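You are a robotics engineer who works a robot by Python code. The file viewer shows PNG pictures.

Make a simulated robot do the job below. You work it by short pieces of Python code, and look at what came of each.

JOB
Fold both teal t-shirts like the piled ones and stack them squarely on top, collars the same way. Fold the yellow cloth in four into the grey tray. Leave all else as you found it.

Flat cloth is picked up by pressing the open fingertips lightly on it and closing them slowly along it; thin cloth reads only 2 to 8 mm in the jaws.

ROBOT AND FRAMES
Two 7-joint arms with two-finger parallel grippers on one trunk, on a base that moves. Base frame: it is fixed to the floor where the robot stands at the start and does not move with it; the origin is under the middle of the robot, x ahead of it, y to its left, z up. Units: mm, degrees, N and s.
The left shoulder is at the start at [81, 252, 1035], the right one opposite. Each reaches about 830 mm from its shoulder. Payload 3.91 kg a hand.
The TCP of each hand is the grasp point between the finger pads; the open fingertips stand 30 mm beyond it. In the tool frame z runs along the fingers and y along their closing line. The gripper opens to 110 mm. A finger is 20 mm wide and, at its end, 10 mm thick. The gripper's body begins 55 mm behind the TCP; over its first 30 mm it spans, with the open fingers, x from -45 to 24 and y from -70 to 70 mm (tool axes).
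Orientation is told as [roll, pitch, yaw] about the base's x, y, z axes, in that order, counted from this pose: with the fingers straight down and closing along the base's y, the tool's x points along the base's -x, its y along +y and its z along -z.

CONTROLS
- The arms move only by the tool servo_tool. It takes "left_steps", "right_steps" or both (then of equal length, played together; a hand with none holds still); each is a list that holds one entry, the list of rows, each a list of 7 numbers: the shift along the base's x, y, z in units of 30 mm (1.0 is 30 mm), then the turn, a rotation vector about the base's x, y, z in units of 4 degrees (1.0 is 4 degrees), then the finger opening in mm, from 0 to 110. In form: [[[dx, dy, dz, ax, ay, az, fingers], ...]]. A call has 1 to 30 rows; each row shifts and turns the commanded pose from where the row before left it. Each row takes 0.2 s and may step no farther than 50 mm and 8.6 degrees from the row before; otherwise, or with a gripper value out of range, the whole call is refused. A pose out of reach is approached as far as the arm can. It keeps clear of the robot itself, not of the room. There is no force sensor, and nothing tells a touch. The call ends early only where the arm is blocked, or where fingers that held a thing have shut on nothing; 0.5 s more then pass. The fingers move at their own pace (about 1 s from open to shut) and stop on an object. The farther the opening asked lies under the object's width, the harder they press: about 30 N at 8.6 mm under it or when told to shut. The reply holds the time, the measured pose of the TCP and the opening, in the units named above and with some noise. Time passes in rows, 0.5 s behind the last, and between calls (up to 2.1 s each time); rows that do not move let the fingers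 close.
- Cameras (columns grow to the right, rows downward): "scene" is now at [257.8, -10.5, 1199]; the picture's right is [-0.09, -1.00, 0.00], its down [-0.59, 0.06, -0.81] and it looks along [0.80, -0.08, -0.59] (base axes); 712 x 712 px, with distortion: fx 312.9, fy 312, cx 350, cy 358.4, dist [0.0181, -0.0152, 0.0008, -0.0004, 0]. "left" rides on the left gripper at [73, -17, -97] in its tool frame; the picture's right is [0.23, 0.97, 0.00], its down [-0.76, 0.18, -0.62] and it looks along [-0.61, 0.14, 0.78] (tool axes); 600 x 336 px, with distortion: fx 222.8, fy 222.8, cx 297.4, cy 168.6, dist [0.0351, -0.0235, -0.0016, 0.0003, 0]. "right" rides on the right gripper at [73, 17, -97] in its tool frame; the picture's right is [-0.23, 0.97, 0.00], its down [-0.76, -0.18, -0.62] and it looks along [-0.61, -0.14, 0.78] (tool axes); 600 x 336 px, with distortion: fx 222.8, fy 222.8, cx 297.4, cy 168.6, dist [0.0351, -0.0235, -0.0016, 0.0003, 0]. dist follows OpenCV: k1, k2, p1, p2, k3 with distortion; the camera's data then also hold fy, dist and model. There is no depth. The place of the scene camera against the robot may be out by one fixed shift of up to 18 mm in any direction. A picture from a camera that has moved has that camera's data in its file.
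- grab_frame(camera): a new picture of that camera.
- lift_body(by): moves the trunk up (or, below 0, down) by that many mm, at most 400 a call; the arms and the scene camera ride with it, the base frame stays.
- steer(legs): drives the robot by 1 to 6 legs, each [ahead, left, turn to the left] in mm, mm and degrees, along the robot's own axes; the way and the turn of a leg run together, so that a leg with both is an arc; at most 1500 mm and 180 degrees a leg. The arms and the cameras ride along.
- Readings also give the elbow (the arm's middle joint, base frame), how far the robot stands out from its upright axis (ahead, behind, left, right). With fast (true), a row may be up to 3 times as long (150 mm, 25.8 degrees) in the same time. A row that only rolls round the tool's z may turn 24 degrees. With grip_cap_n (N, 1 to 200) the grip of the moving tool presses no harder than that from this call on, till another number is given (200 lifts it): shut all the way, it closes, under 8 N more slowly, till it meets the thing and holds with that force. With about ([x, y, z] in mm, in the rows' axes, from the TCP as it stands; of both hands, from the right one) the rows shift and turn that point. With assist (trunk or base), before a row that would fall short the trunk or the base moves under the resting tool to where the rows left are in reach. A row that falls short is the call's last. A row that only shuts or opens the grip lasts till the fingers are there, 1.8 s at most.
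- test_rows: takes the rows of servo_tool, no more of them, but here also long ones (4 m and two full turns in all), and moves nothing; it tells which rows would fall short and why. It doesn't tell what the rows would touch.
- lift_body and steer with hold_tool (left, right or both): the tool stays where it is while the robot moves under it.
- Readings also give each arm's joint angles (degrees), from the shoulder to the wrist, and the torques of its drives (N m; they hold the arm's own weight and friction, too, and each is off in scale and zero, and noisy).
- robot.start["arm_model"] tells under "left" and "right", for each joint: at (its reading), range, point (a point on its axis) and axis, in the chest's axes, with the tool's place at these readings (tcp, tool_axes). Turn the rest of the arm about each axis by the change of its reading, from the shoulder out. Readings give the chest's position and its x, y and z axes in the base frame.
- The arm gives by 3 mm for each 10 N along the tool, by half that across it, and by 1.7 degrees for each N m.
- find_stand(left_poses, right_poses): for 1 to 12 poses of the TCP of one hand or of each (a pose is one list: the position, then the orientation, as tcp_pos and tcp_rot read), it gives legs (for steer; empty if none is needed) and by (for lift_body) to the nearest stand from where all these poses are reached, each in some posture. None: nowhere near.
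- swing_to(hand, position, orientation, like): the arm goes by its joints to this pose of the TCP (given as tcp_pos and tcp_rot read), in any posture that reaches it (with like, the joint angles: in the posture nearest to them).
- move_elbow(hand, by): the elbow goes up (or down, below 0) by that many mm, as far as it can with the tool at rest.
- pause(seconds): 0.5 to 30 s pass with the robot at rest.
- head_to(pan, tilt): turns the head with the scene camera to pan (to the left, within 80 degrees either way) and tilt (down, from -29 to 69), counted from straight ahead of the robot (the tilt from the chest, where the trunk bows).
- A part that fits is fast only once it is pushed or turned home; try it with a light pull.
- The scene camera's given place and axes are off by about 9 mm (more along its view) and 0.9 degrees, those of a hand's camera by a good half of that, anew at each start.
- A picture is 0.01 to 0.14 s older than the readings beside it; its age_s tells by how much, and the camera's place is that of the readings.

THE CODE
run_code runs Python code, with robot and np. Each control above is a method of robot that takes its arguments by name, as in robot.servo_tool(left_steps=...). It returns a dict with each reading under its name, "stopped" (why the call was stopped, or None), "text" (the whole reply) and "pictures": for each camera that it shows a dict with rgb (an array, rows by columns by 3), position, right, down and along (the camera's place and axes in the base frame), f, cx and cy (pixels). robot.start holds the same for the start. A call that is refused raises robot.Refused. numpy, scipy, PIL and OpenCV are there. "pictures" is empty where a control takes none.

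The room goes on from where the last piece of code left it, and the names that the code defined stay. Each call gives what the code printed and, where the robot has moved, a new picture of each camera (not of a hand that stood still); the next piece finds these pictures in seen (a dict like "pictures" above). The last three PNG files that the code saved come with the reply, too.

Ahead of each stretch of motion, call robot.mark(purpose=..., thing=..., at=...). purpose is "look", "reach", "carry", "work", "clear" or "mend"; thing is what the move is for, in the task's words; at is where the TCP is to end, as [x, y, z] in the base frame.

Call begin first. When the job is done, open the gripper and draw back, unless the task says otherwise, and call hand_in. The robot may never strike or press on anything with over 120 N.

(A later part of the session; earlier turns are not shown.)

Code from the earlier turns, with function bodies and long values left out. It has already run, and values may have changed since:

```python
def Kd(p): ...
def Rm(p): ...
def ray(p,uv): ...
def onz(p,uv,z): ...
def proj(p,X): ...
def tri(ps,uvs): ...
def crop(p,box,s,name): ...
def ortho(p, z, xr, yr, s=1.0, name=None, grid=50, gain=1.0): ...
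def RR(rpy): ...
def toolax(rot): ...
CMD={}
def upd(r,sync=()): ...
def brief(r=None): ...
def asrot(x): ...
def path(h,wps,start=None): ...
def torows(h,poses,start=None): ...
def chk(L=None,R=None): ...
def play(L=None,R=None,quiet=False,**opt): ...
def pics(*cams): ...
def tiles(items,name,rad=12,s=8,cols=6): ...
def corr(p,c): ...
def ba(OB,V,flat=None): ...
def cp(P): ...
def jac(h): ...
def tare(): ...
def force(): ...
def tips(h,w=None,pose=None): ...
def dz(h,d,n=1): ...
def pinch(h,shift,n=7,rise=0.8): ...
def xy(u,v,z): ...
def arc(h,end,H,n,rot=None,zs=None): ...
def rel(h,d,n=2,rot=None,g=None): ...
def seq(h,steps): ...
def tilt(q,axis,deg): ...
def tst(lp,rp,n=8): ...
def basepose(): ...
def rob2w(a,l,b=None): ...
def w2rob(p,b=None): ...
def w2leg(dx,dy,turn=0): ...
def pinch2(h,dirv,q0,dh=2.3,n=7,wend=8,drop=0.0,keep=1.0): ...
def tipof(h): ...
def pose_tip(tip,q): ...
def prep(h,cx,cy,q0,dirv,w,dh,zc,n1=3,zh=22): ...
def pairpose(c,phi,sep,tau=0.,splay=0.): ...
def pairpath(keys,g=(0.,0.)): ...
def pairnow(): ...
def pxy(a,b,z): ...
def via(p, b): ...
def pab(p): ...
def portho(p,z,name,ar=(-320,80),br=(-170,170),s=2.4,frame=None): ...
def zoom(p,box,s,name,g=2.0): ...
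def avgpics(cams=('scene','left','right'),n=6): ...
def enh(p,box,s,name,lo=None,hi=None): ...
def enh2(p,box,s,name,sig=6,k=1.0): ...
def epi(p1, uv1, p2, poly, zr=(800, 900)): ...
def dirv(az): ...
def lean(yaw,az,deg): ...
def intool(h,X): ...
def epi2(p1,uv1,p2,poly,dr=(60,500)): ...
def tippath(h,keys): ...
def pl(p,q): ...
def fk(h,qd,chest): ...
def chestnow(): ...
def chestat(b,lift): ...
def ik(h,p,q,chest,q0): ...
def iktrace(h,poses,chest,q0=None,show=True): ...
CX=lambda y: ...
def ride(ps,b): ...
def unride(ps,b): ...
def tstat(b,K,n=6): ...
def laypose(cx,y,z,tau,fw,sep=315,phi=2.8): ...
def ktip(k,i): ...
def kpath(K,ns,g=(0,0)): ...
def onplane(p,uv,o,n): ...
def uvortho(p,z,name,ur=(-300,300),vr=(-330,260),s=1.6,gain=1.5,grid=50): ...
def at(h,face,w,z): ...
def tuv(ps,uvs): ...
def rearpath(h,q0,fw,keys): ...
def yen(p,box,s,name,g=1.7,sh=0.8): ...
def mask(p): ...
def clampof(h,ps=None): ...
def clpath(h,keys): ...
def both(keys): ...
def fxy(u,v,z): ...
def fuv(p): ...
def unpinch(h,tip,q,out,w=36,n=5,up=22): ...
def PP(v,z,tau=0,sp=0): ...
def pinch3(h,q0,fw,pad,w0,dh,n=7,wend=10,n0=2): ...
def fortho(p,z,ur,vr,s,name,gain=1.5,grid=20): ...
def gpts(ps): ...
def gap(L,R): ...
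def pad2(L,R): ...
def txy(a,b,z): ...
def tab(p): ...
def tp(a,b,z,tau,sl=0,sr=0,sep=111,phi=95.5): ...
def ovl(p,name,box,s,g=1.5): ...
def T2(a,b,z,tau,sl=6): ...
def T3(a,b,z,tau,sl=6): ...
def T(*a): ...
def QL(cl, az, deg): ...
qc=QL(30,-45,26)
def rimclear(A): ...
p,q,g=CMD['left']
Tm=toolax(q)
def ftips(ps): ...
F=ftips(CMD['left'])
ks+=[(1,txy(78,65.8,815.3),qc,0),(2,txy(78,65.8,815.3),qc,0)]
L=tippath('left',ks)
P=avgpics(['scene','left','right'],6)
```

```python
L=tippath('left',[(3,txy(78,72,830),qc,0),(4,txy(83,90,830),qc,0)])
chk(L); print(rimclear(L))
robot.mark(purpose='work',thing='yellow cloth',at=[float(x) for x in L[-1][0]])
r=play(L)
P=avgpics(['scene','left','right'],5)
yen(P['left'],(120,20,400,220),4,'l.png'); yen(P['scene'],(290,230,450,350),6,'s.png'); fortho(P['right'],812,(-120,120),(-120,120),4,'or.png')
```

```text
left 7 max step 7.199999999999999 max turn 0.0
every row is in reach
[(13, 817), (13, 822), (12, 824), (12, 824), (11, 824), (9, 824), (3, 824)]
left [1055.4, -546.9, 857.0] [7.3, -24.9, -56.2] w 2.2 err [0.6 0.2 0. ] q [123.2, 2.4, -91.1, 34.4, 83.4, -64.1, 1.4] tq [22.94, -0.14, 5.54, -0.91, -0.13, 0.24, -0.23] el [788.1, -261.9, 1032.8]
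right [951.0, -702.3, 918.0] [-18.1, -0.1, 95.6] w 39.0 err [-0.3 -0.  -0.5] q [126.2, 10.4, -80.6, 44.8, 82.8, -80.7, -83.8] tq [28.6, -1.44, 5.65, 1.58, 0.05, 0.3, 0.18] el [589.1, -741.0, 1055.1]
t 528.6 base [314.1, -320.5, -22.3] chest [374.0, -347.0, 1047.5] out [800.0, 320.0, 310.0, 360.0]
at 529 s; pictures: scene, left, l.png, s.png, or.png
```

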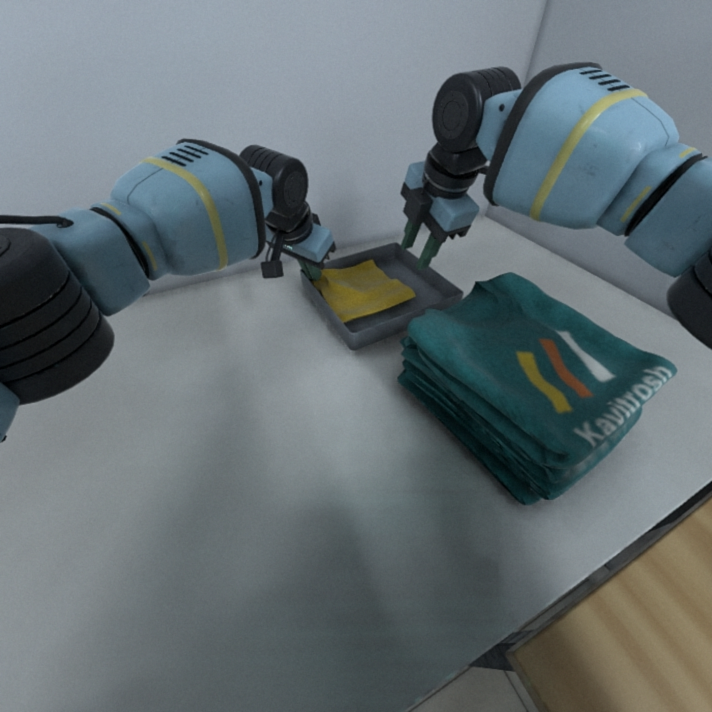

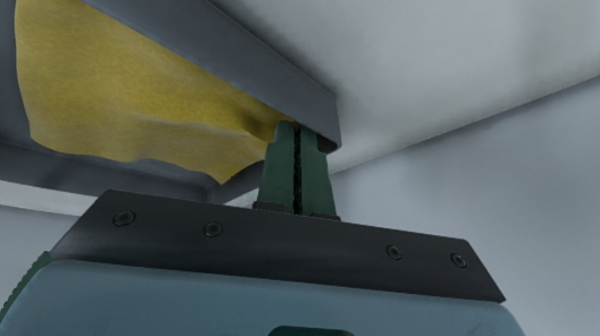

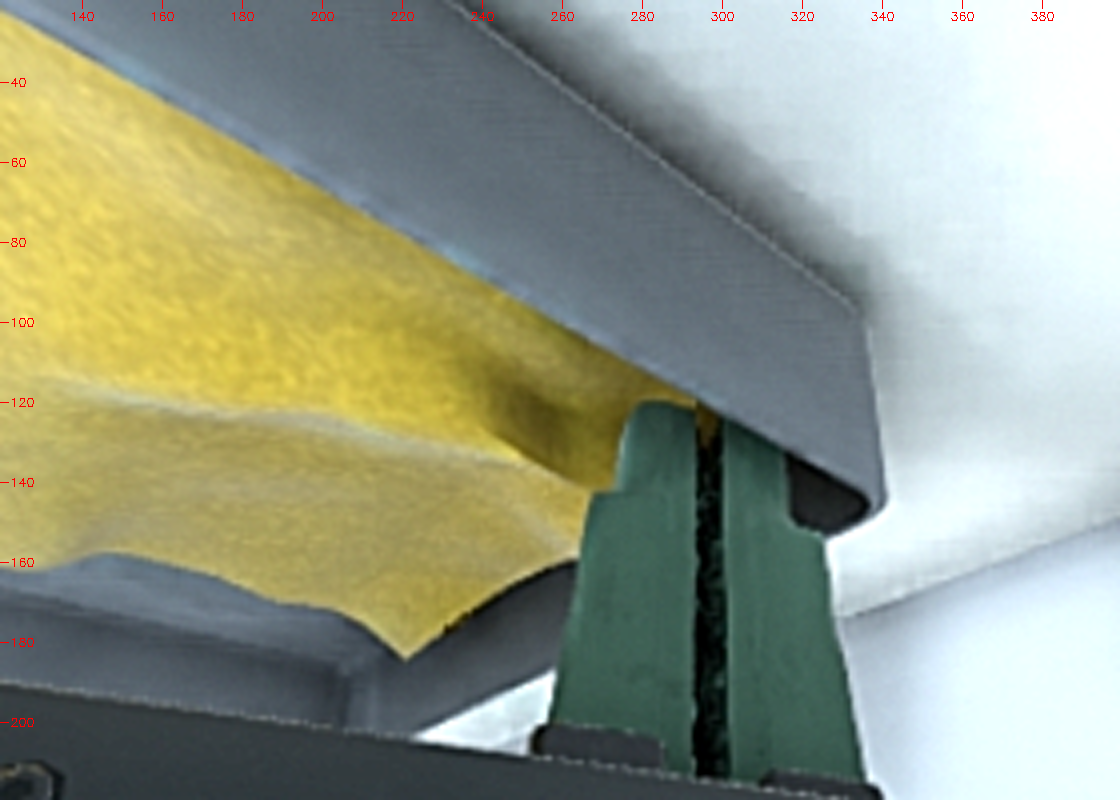

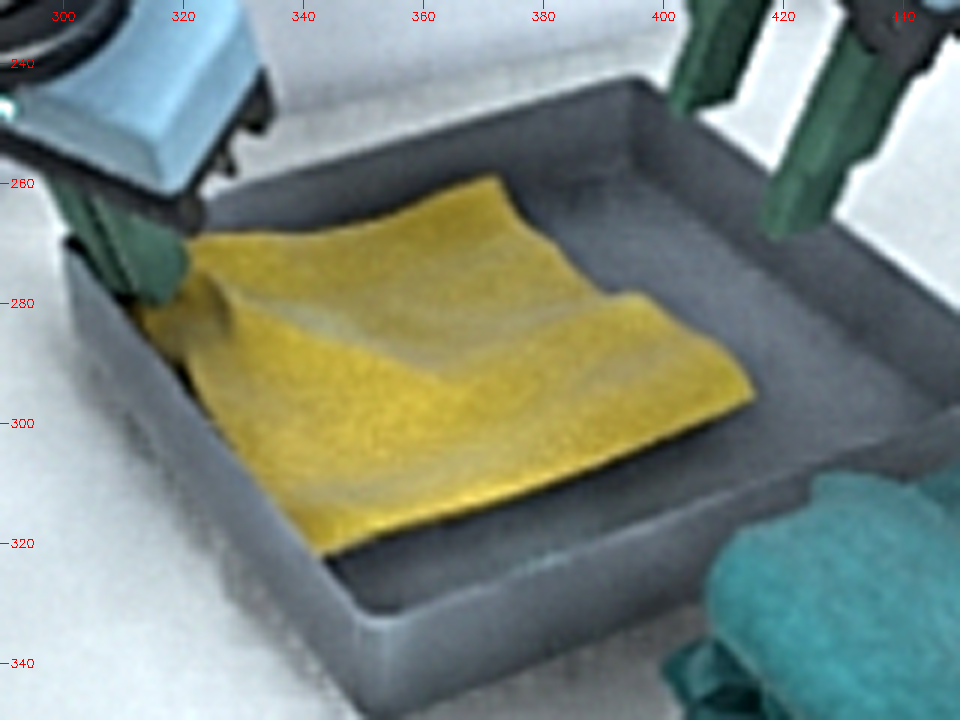

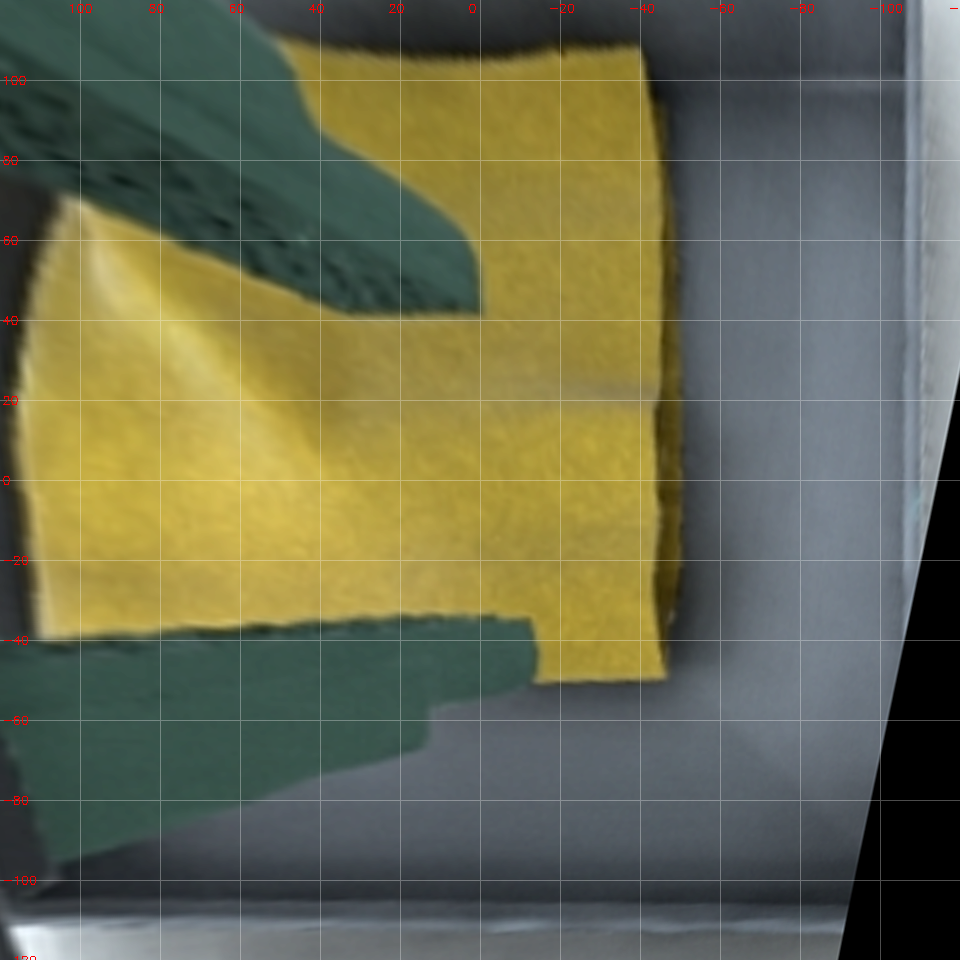

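```python
S=P['scene']
for uv,z in [((410,325),925),((428,309),930),((460,303),925),((478,282),935),((508,273),930),((402,341),880),((399,378),810),((677,372),925),((560,462),915)]:
    print(uv,z,tab(onz(S,[uv],z)[0]))
fortho(S,812,(-120,120),(-120,120),4,'os.png'); fortho(P['left'],815,(-120,120),(-120,120),4,'ol.png')
print(robot.grab_frame(camera='scene')['text'][-900:])
```

```text
(410, 325) 925 [-210.1   87.8  925. ]
(428, 309) 930 [-200.7   55.4  930. ]
(460, 303) 925 [-205.6    8.1  925. ]
(478, 282) 935 [-191.2  -31.5  935. ]
(508, 273) 930 [-189.6  -89.2  930. ]
(402, 341) 880 [-191.7   80.7  880. ]
(399, 378) 810 [-198.3   81.5  810. ]
(677, 372) 925 [-397.3 -105.4  925. ]
(560, 462) 915 [-404.5   71.6  915. ]
taken
at 529 s; pictures: os.png, ol.png
```

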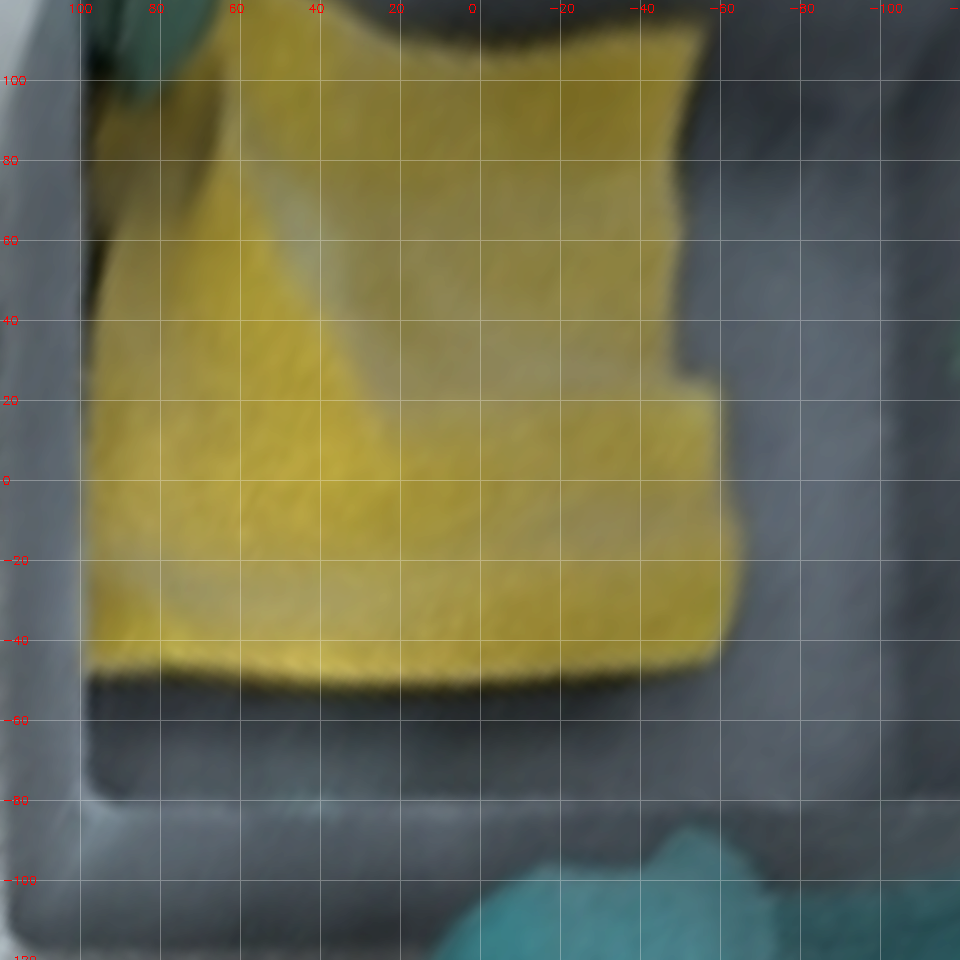

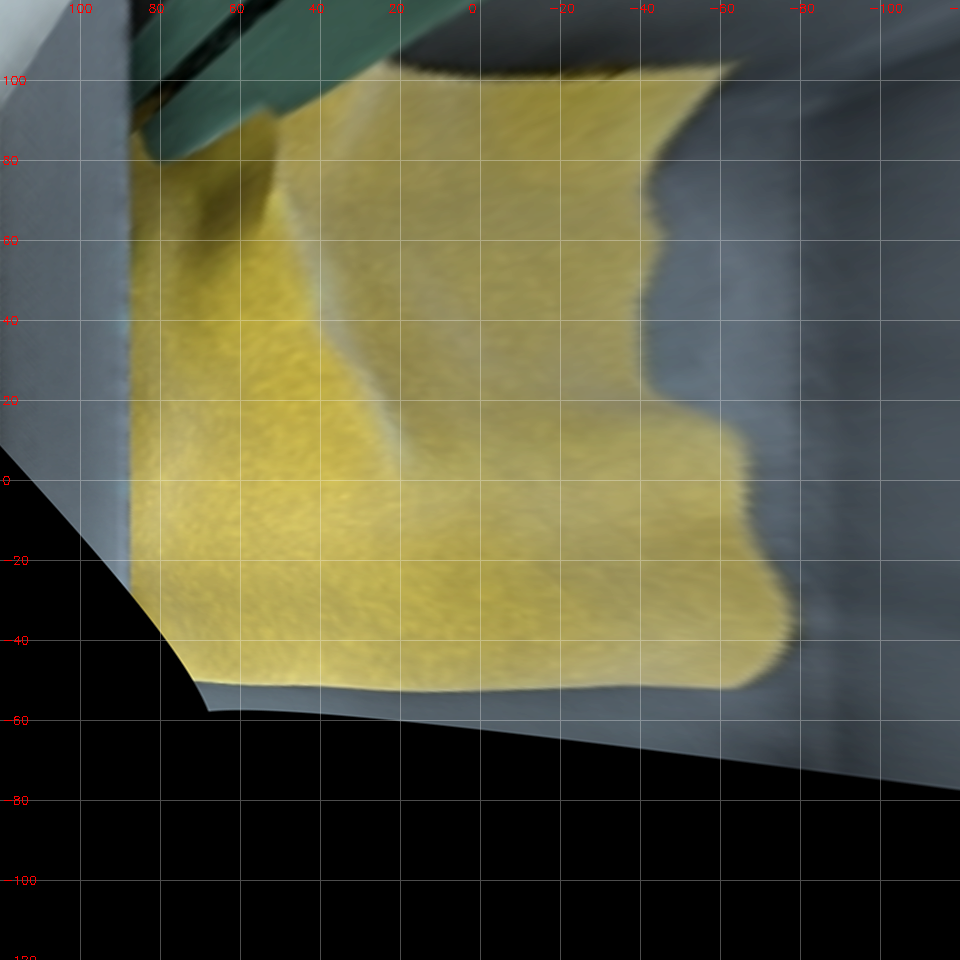

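```python
def QR(cl,az,deg): return lean(95.5+cl,5.5+az,deg)
def mina(A):
    o=[]
    for x in A:
        gt=np.array([tab(y) for y in gpts(x)]); m=gt[:,2]<945
        o.append(gt[m,0].min() if m.any() else 0)
    return min(o)
Lnow=CMD['left']; Llow=(pose_tip(txy(83,88,816),qc),qc,0.)
res=[]
for cl in (-60,-30,0,30,60,90):
  for fw in (15,22):
    for sd in (0,12,24):
      for b0 in (20,35,50):
        az=np.degrees(np.arctan2(sd,fw)); q=QR(cl,az,np.hypot(fw,sd))
        A=[(pose_tip(txy(-27,b0,z),q),q,0.) for z in (840,811)]+[(pose_tip(txy(-50,b0-15,811),q),q,0.)]
        g=min(gap([Lnow]*3,A)+gap([Llow]*3,A)); rc=min(x[0] for x in rimclear(A))
        if g>=14 and rc>8 and mina(A)>-155: res.append((cl,fw,sd,b0,g,rc,mina(A)))
for x in res: print(x)
```

```text
(60, 15, 24, 20, 22, 12, np.float64(-154.6))
(90, 15, 12, 20, 19, 25, np.float64(-131.0))
(90, 22, 12, 20, 25, 19, np.float64(-154.0))
(90, 22, 12, 35, 15, 19, np.float64(-154.0))
at 529 s; pictures: none, as the robot has not moved
```

```python
P=avgpics(['scene','left','right'],12)
yen(P['scene'],(295,250,360,325),14,'s.png',g=2.0); yen(P['left'],(210,80,350,180),8,'l.png',g=2.2); yen(P['right'],(190,110,340,230),7,'r.png',g=2.0)
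F=ftips(CMD['left']); print(np.round(proj(P['right'],F),1))
```

```text
[[261.6 196.9]
 [249.9 193.1]
 [261.6 196.9]
 [249.9 193.1]]
at 529 s; pictures: s.png, l.png, r.png
```

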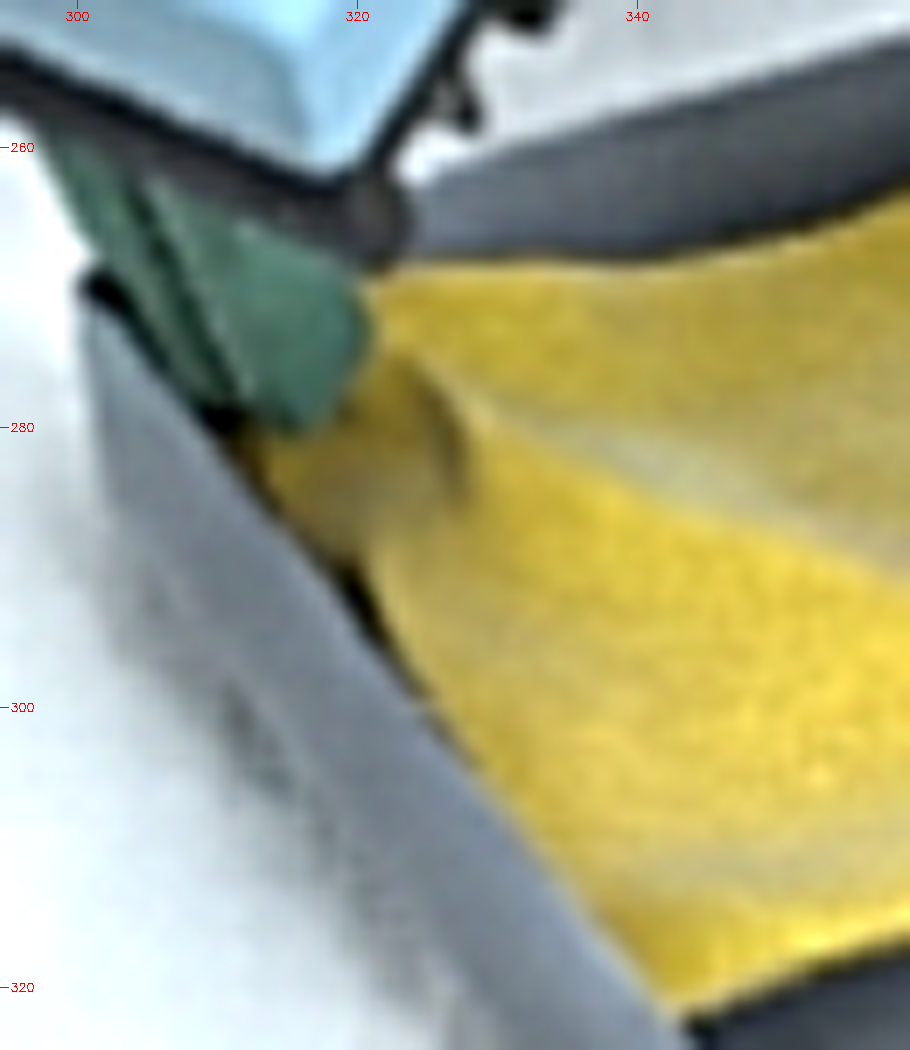

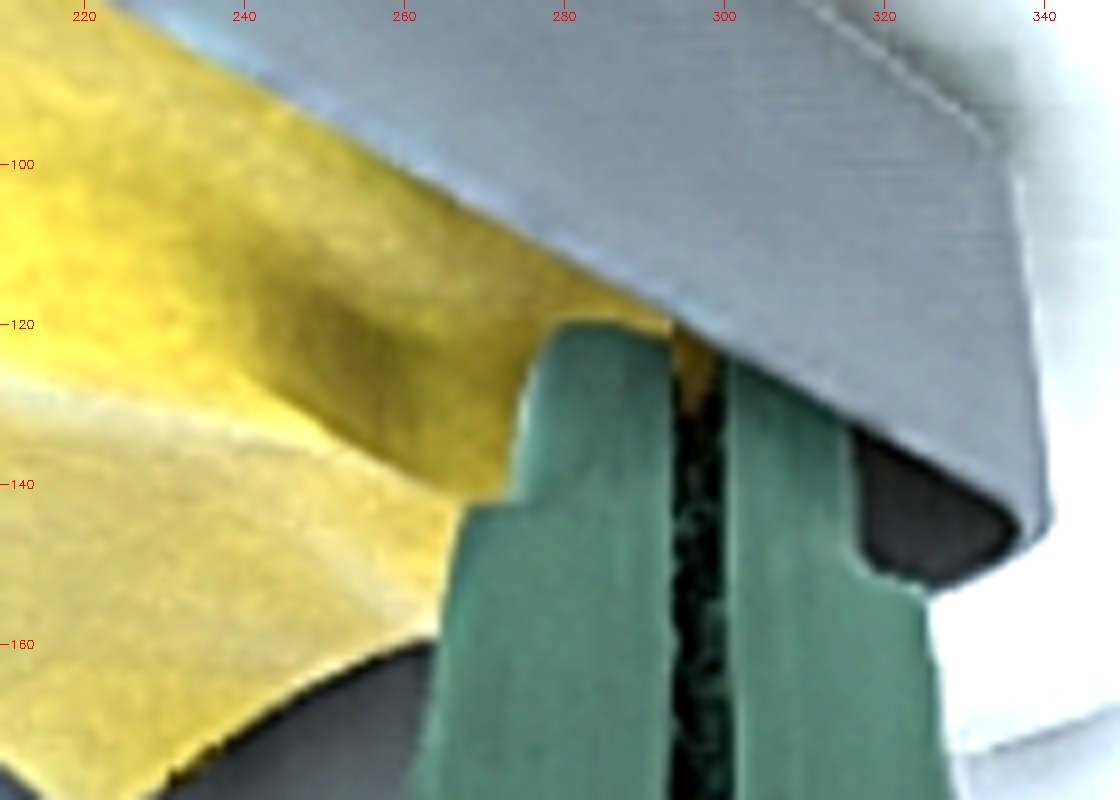

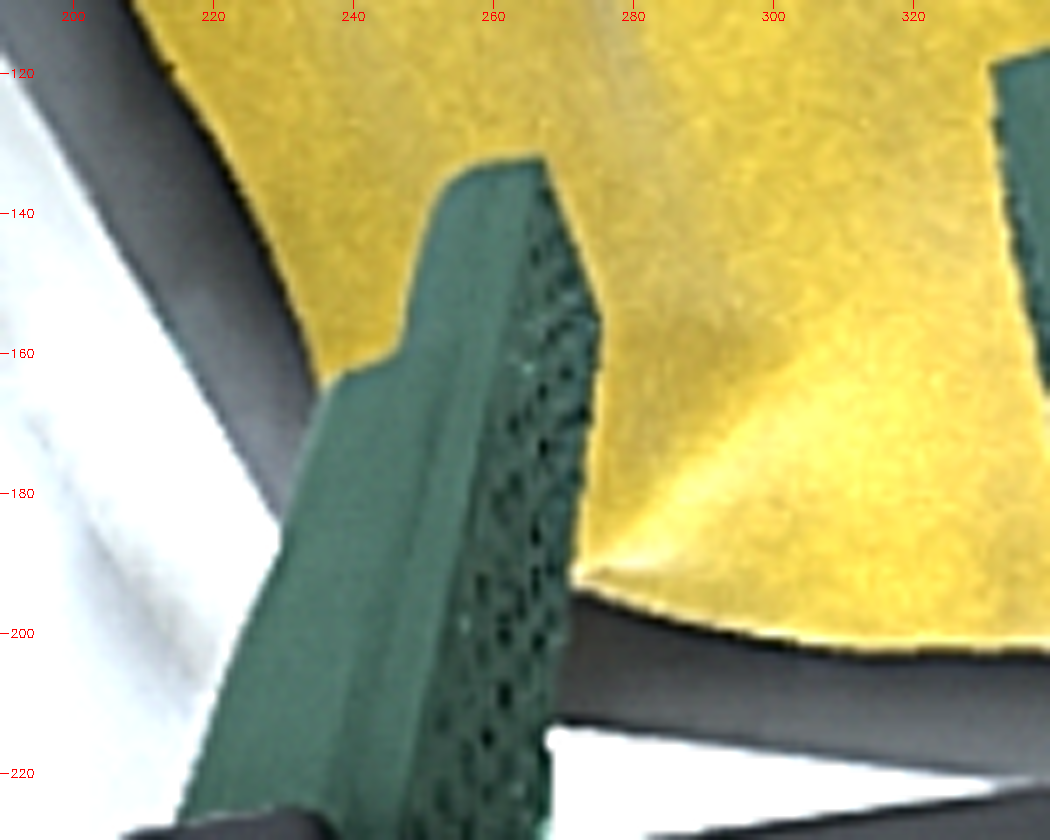

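```python
for lcl in (0,-15):
  ql=QL(lcl,-45,26)
  La=(pose_tip(txy(83,88,828),ql),ql,0.); Lb=(pose_tip(txy(83,87,815),ql),ql,0.)
  print('left',lcl,rimclear([La,Lb]))
  for cl in (-20,0,20):
   for fw in (14,18):
    for sd in (8,16,24):
      for b0 in (35,50,62):
        az=np.degrees(np.arctan2(sd,fw)); q=QR(cl,az,np.hypot(fw,sd))
        A=[(pose_tip(txy(-27,b0,z),q),q,0.) for z in (840,813)]+[(pose_tip(txy(-50,b0-15,813),q),q,0.)]
        g=min(gap([La]*3,A)+gap([Lb]*3,A)); rc=min(x[0] for x in rimclear(A))
        if g>=14 and rc>8 and mina(A)>-165: print(cl,fw,sd,b0,g,rc,mina(A))
```

```text
left 0 [(7, 821), (4, 808)]
-20 14 8 35 14 32 -155.6
-20 14 16 35 26 32 -155.3
-20 14 24 35 38 24 -154.8
-20 14 24 50 25 24 -154.8
-20 18 8 35 17 29 -163.5
-20 18 16 35 28 29 -163.1
-20 18 16 50 15 29 -163.1
-20 18 24 35 40 20 -162.5
-20 18 24 50 27 20 -162.5
-20 18 24 62 16 20 -162.5
0 14 16 35 19 29 -152.9
0 14 24 35 33 22 -153.1
0 14 24 50 18 22 -153.1
0 18 16 35 20 24 -161.2
0 18 24 35 34 17 -161.5
0 18 24 50 20 17 -161.5
20 14 24 35 19 17 -162.6
left -15 [(5, 821), (1, 808)]
-20 14 8 35 28 32 -155.6
-20 14 8 50 14 32 -155.6
-20 14 16 35 41 32 -155.3
-20 14 16 50 26 32 -155.3
-20 14 16 62 16 32 -155.3
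-20 14 24 35 50 24 -154.8
-20 14 24 50 38 24 -154.8
-20 14 24 62 28 24 -154.8
-20 18 8 35 30 29 -163.5
-20 18 8 50 17 29 -163.5
-20 18 16 35 42 29 -163.1
-20 18 16 50 29 29 -163.1
-20 18 16 62 19 29 -163.1
-20 18 24 35 51 20 -162.5
-20 18 24 50 38 20 -162.5
-20 18 24 62 29 20 -162.5
0 14 8 35 15 35 -152.4
0 14 16 35 28 29 -152.9
0 14 16 50 14 29 -152.9
0 14 24 35 41 22 -153.1
0 14 24 50 28 22 -153.1
0 14 24 62 16 22 -153.1
0 18 8 35 17 29 -160.7
0 18 16 35 31 24 -161.2
0 18 16 50 17 24 -161.2
0 18 24 35 45 17 -161.5
0 18 24 50 31 17 -161.5
0 18 24 62 20 17 -161.5
20 14 16 35 16 26 -162.8
20 14 24 35 30 17 -162.6
20 14 24 50 17 17 -162.6
at 529 s; pictures: none, as the robot has not moved
```

```python
ql=QL(0,-45,26); qr=QR(0,np.degrees(np.arctan2(22,14)),np.hypot(14,22))
L=tippath('left',[(6,txy(82,86,828),ql,0),(4,txy(82,86,828),ql,0)])
R=tippath('right',[(4,txy(-30,8,868),QR(0,38,21),10),(3,txy(-27,44,835),qr,0),(3,txy(-27,48,811),qr,0)])
chk(L,R); print(gap(L,R),rimclear(L),rimclear(R),mina(R))
```

```text
left 10 max step 1.2 max turn 5.0
right 10 max step 17.7 max turn 3.24
every row is in reach
[60, 54, 49, 43, 37, 33, 25, 20, 17, 14] [(4, 824), (6, 823), (8, 822), (9, 822), (10, 821), (9, 821), (9, 821), (9, 821), (9, 821), (9, 821)] [(58, 878), (60, 873), (61, 868), (63, 861), (63, 851), (58, 839), (46, 828), (37, 820), (29, 812), (22, 804)] -130.1
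at 529 s; pictures: scene
```

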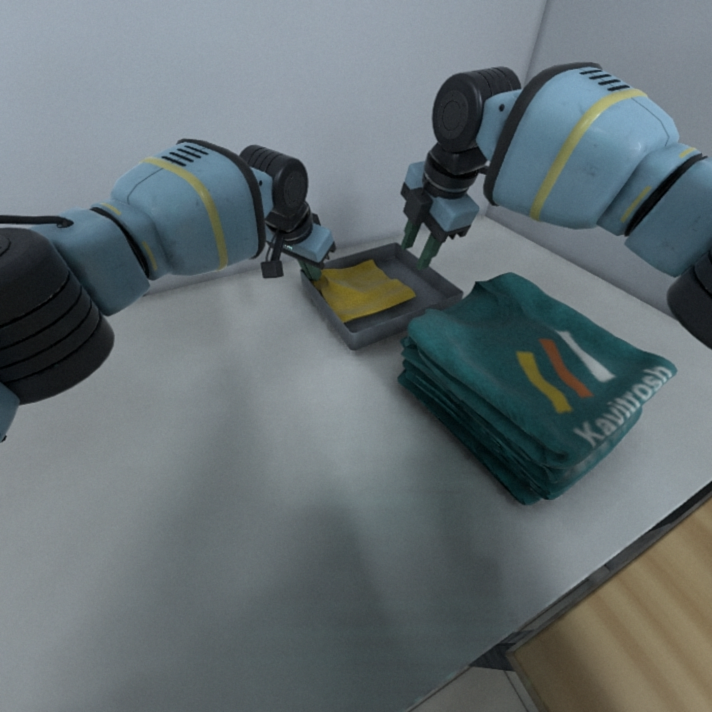

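```python
R=tippath('right',[(4,txy(-30,6,868),QR(0,38,21),10),(3,txy(-27,40,835),qr,0),(3,txy(-27,44,812),qr,0)])
robot.mark(purpose='reach',thing='yellow cloth',at=[float(x) for x in R[-1][0]])
r=play(L,R)
P=avgpics(['scene','left','right'],5)
yen(P['left'],(100,20,380,220),4,'l.png'); yen(P['scene'],(290,230,450,350),6,'s.png'); yen(P['right'],(100,40,380,240),4,'r.png')
```

```text
left [1054.4, -550.8, 855.0] [18.9, -18.0, -87.5] w 2.2 err [0.2 0.4 0. ] q [122.7, 1.3, -89.9, 32.8, 82.5, -64.2, -28.9] tq [23.2, -0.7, 4.75, -1.0, -0.09, 0.36, -0.15] el [785.1, -268.0, 1031.1]
right [954.0, -623.6, 838.8] [-14.6, -21.8, 98.2] w 0.0 err [ 0.1 -0.1 -0.1] q [116.4, 1.4, -70.6, 30.1, 92.1, -79.6, -92.4] tq [28.99, -1.38, 4.18, 3.72, 0.48, 0.23, 0.22] el [607.9, -694.0, 1004.2]
t 531.1 base [314.1, -320.5, -22.3] chest [374.0, -346.8, 1047.5] out [800.0, 320.0, 310.0, 320.0]
at 531 s; pictures: scene, right, left, l.png, s.png, r.png
```

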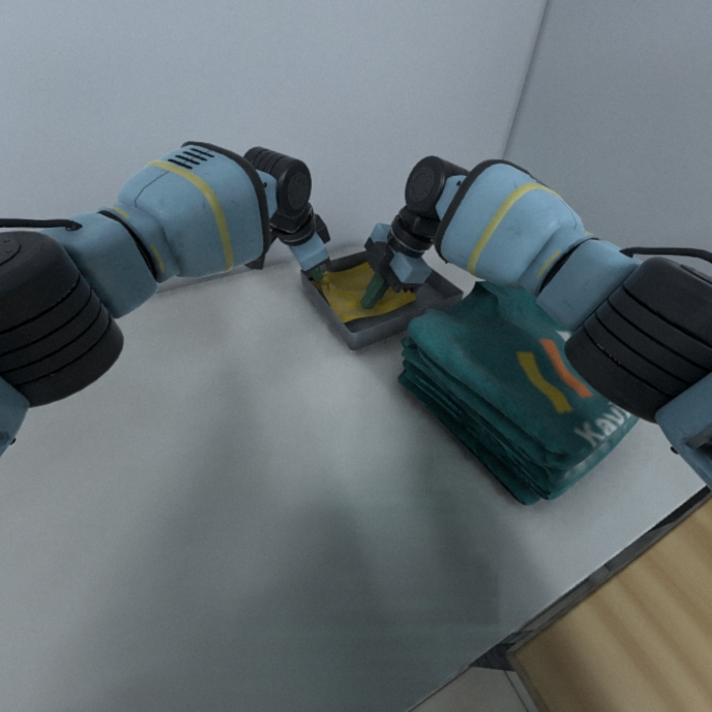

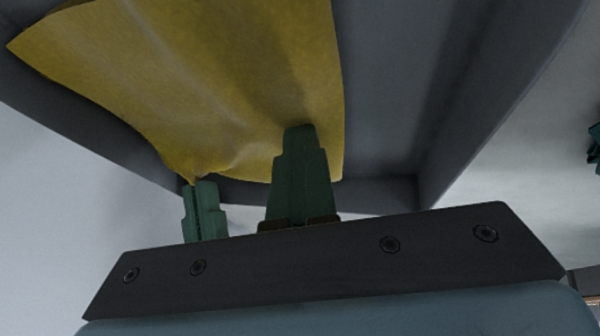

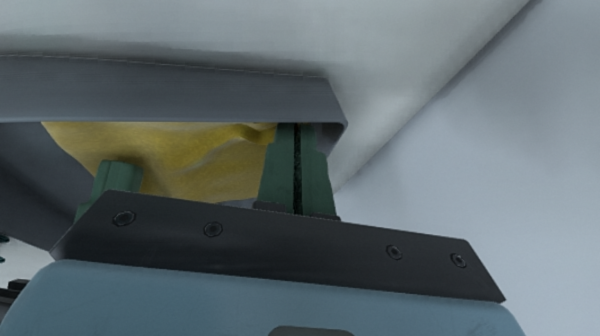

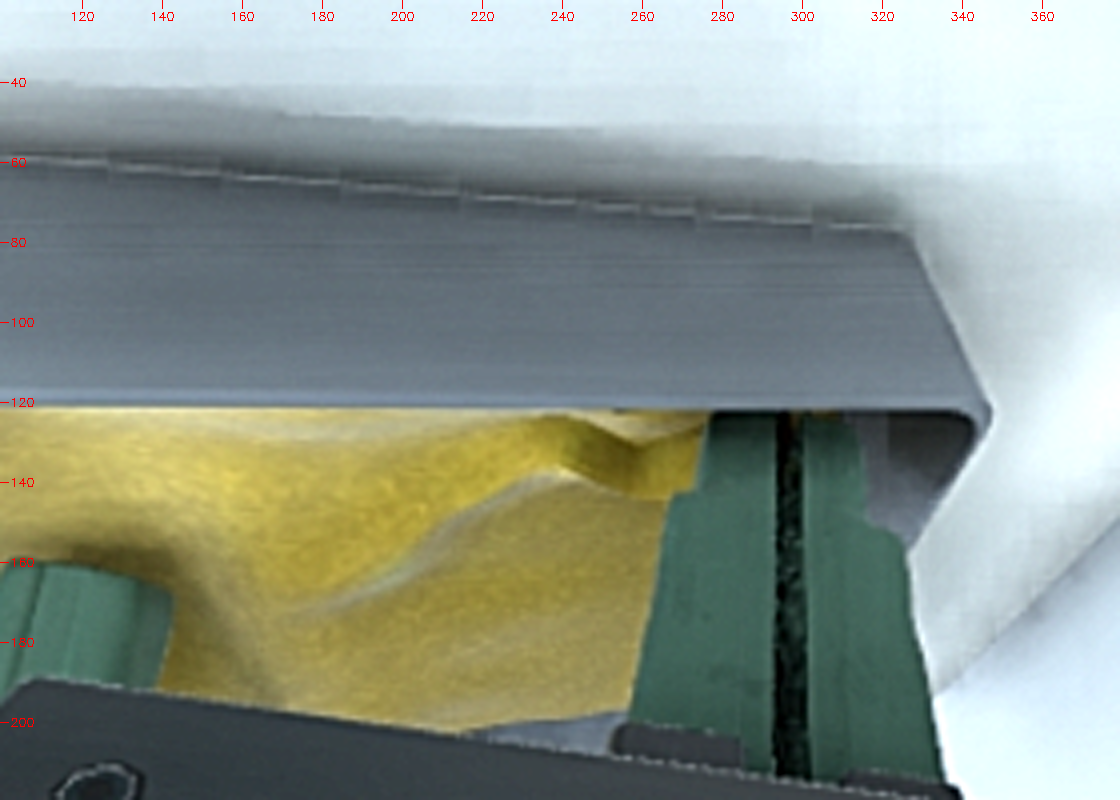

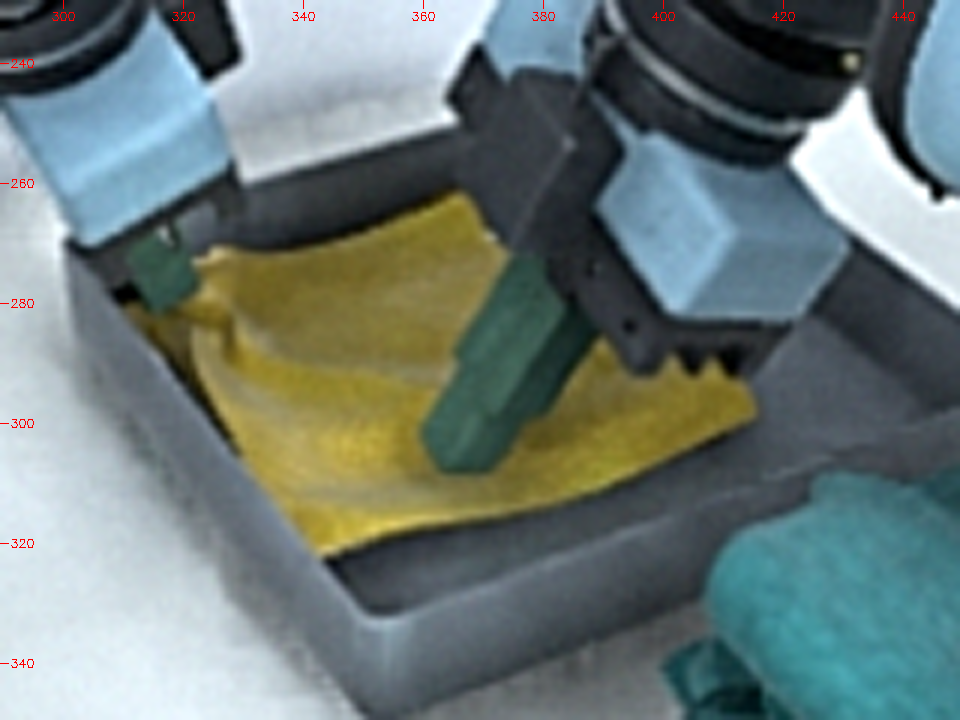

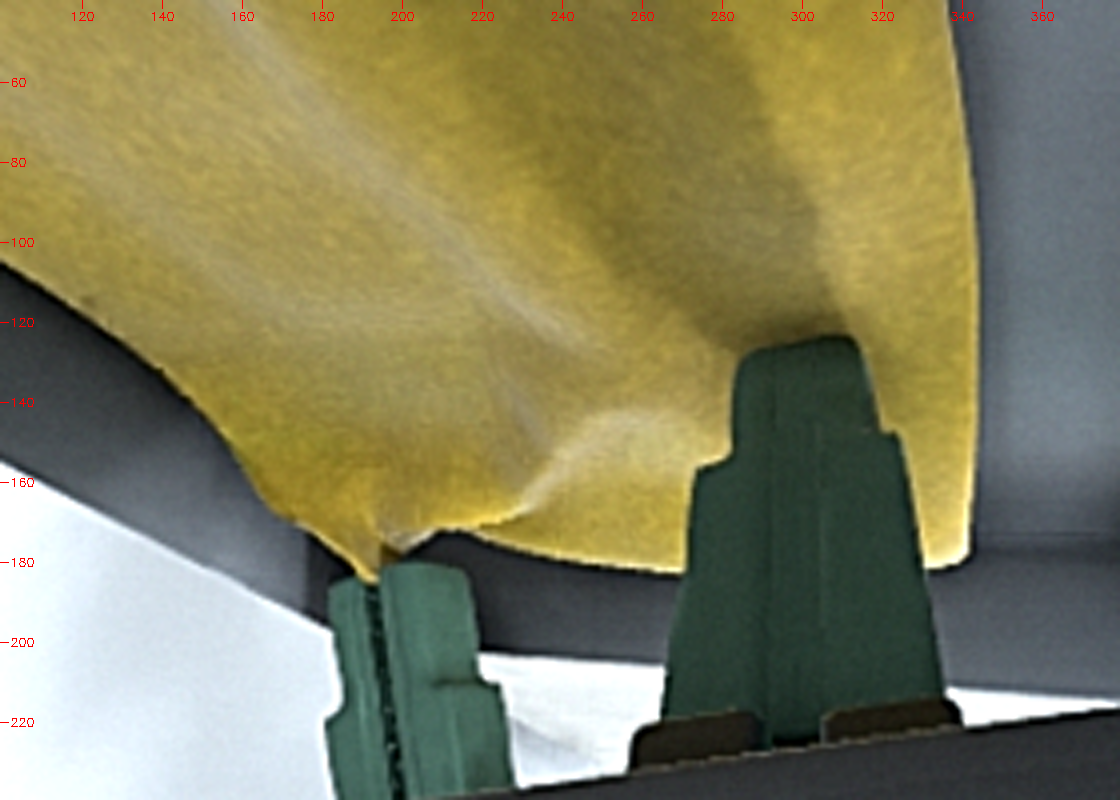

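```python
L=tippath('left',[(2,txy(82,86,828),ql,0),(6,txy(82,85,820),ql,0)])
R=tippath('right',[(2,txy(-27,44,810.3),qr,0),(6,txy(-47,31,810.3),qr,0)])
chk(L,R); print(gap(L,R),rimclear(L),rimclear(R),mina(R))
robot.mark(purpose='work',thing='yellow cloth',at=[float(x) for x in R[-1][0]])
r=play(L,R)
P=avgpics(['scene','left','right'],5)
yen(P['left'],(40,60,380,220),3,'l.png'); yen(P['scene'],(290,230,450,350),6,'s.png'); yen(P['right'],(0,0,380,240),3,'r.png')
```

```text
left 8 max step 2.1 max turn 0.0
right 8 max step 6.6 max turn 0.0
every row is in reach
[18, 18, 19, 21, 23, 25, 29, 34] [(9, 821), (9, 821), (9, 821), (9, 820), (9, 819), (9, 817), (9, 815), (8, 813)] [(22, 804), (21, 804), (22, 804), (22, 804), (23, 804), (24, 804), (25, 804), (24, 804)] -150.1
left [1054.1, -552.5, 847.1] [18.8, -18.0, -87.5] w 2.2 err [-0.2 -0.3  0.1] q [122.0, 0.7, -89.8, 31.7, 82.3, -63.6, -29.4] tq [22.79, 0.71, 4.08, -1.08, -0.46, 0.4, -0.1] el [784.1, -271.1, 1026.0]
right [935.5, -638.3, 837.6] [-14.8, -21.8, 98.3] w 0.0 err [0.2 0.1 0.4] q [115.4, 9.2, -73.9, 42.9, 94.7, -78.3, -87.3] tq [26.39, -1.28, 4.83, 1.91, 0.18, -0.27, 0.17] el [590.0, -734.8, 996.0]
t 533.2 base [314.1, -320.5, -22.3] chest [373.9, -346.9, 1047.0] out [800.0, 320.0, 310.0, 350.0]
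at 533 s; pictures: scene, right, left, l.png, s.png, r.png
```

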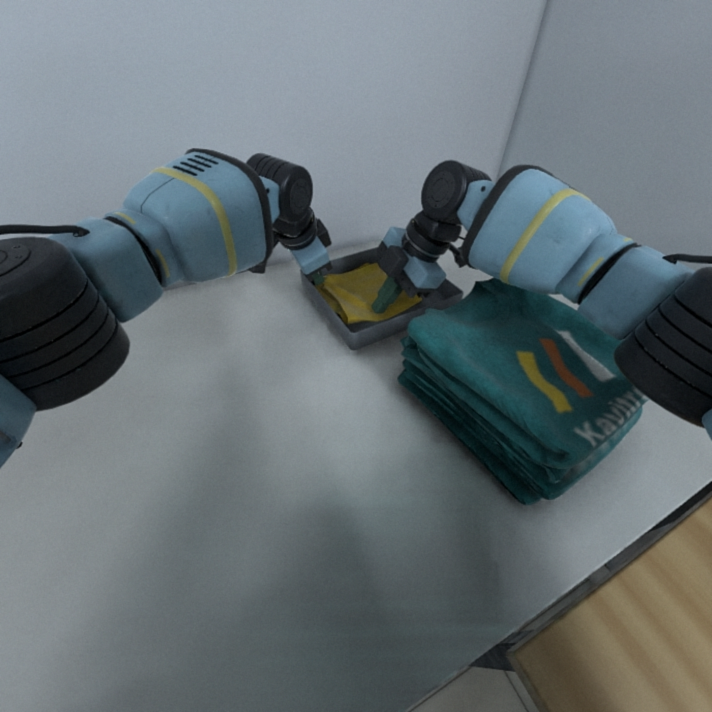

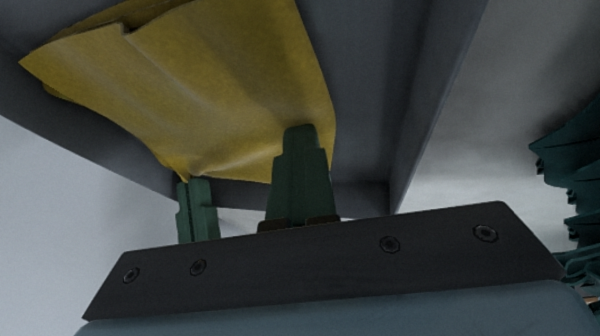

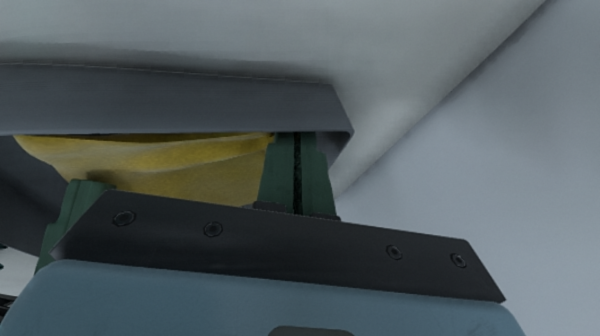

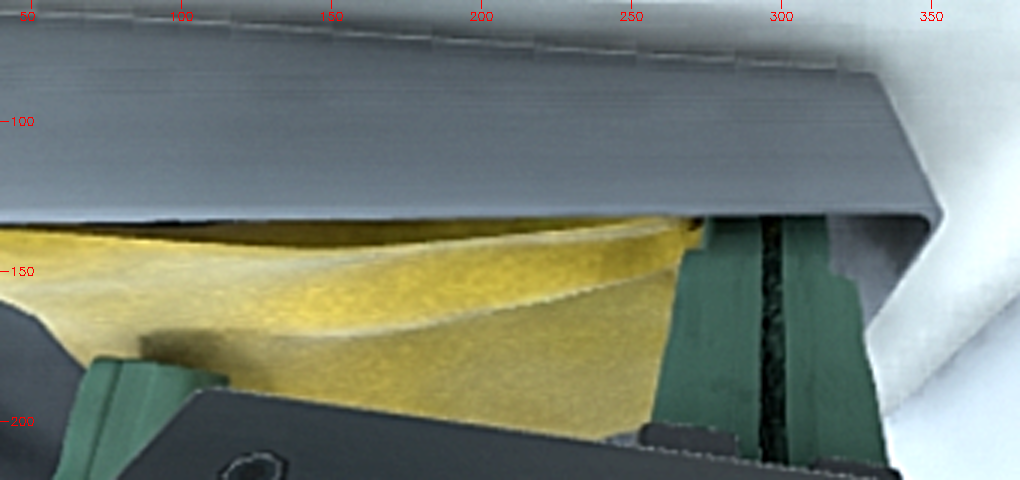

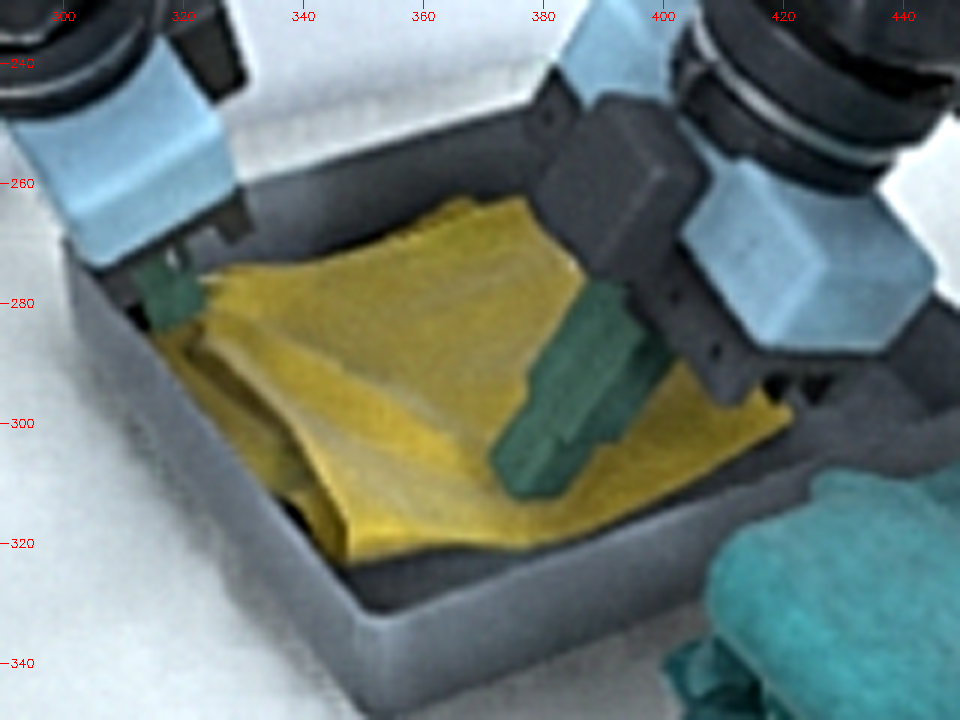

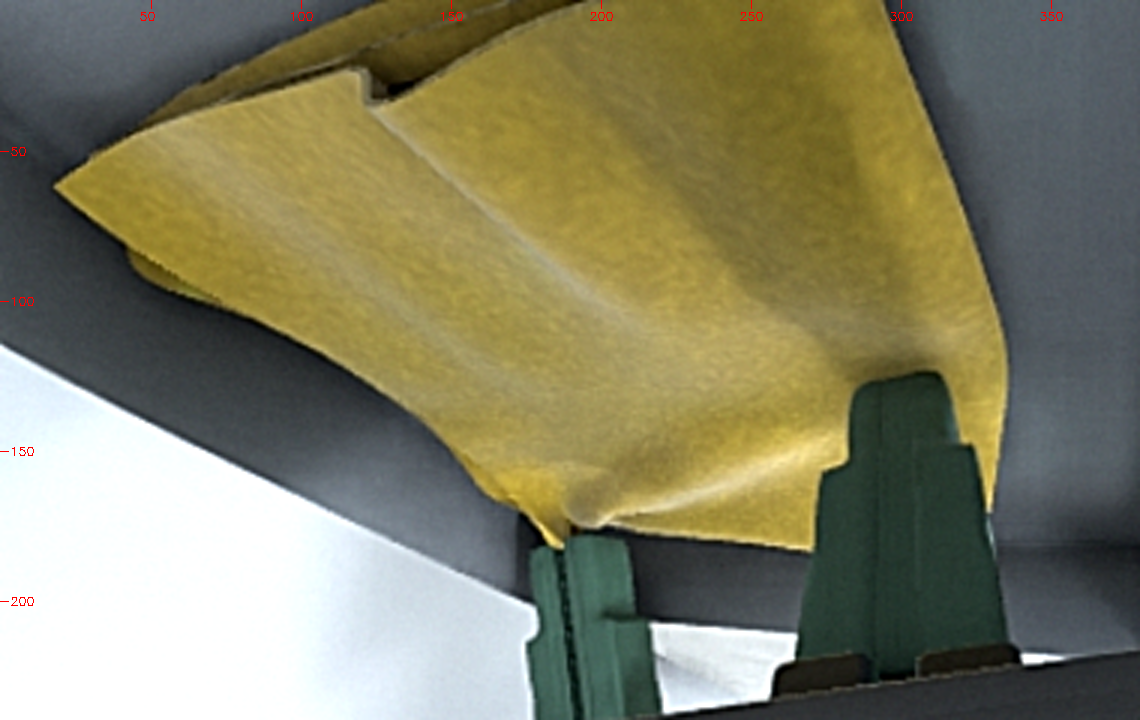

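```python
P=avgpics(['scene','left','right'],8)
fortho(P['scene'],812,(-120,120),(-120,120),4,'os.png'); fortho(P['right'],812,(-120,120),(-120,120),4,'or.png'); yen(P['scene'],(300,255,390,335),11,'s.png',g=2.0)
for nm,us,ur in [('farright top',(377,262.5),(19,62)),('nearleft',(348,323),(330,171))]:
    X,e=tri([P['scene'],P['right']],[us,ur]); print(nm,tab(X),np.round(e,1))
```

```text
farright top [ 80.7 -48.6 820.5] [0.4 0.4]
nearleft [-55.6  90.5 809.8] [2.5 2.5]
at 533 s; pictures: os.png, or.png, s.png
```

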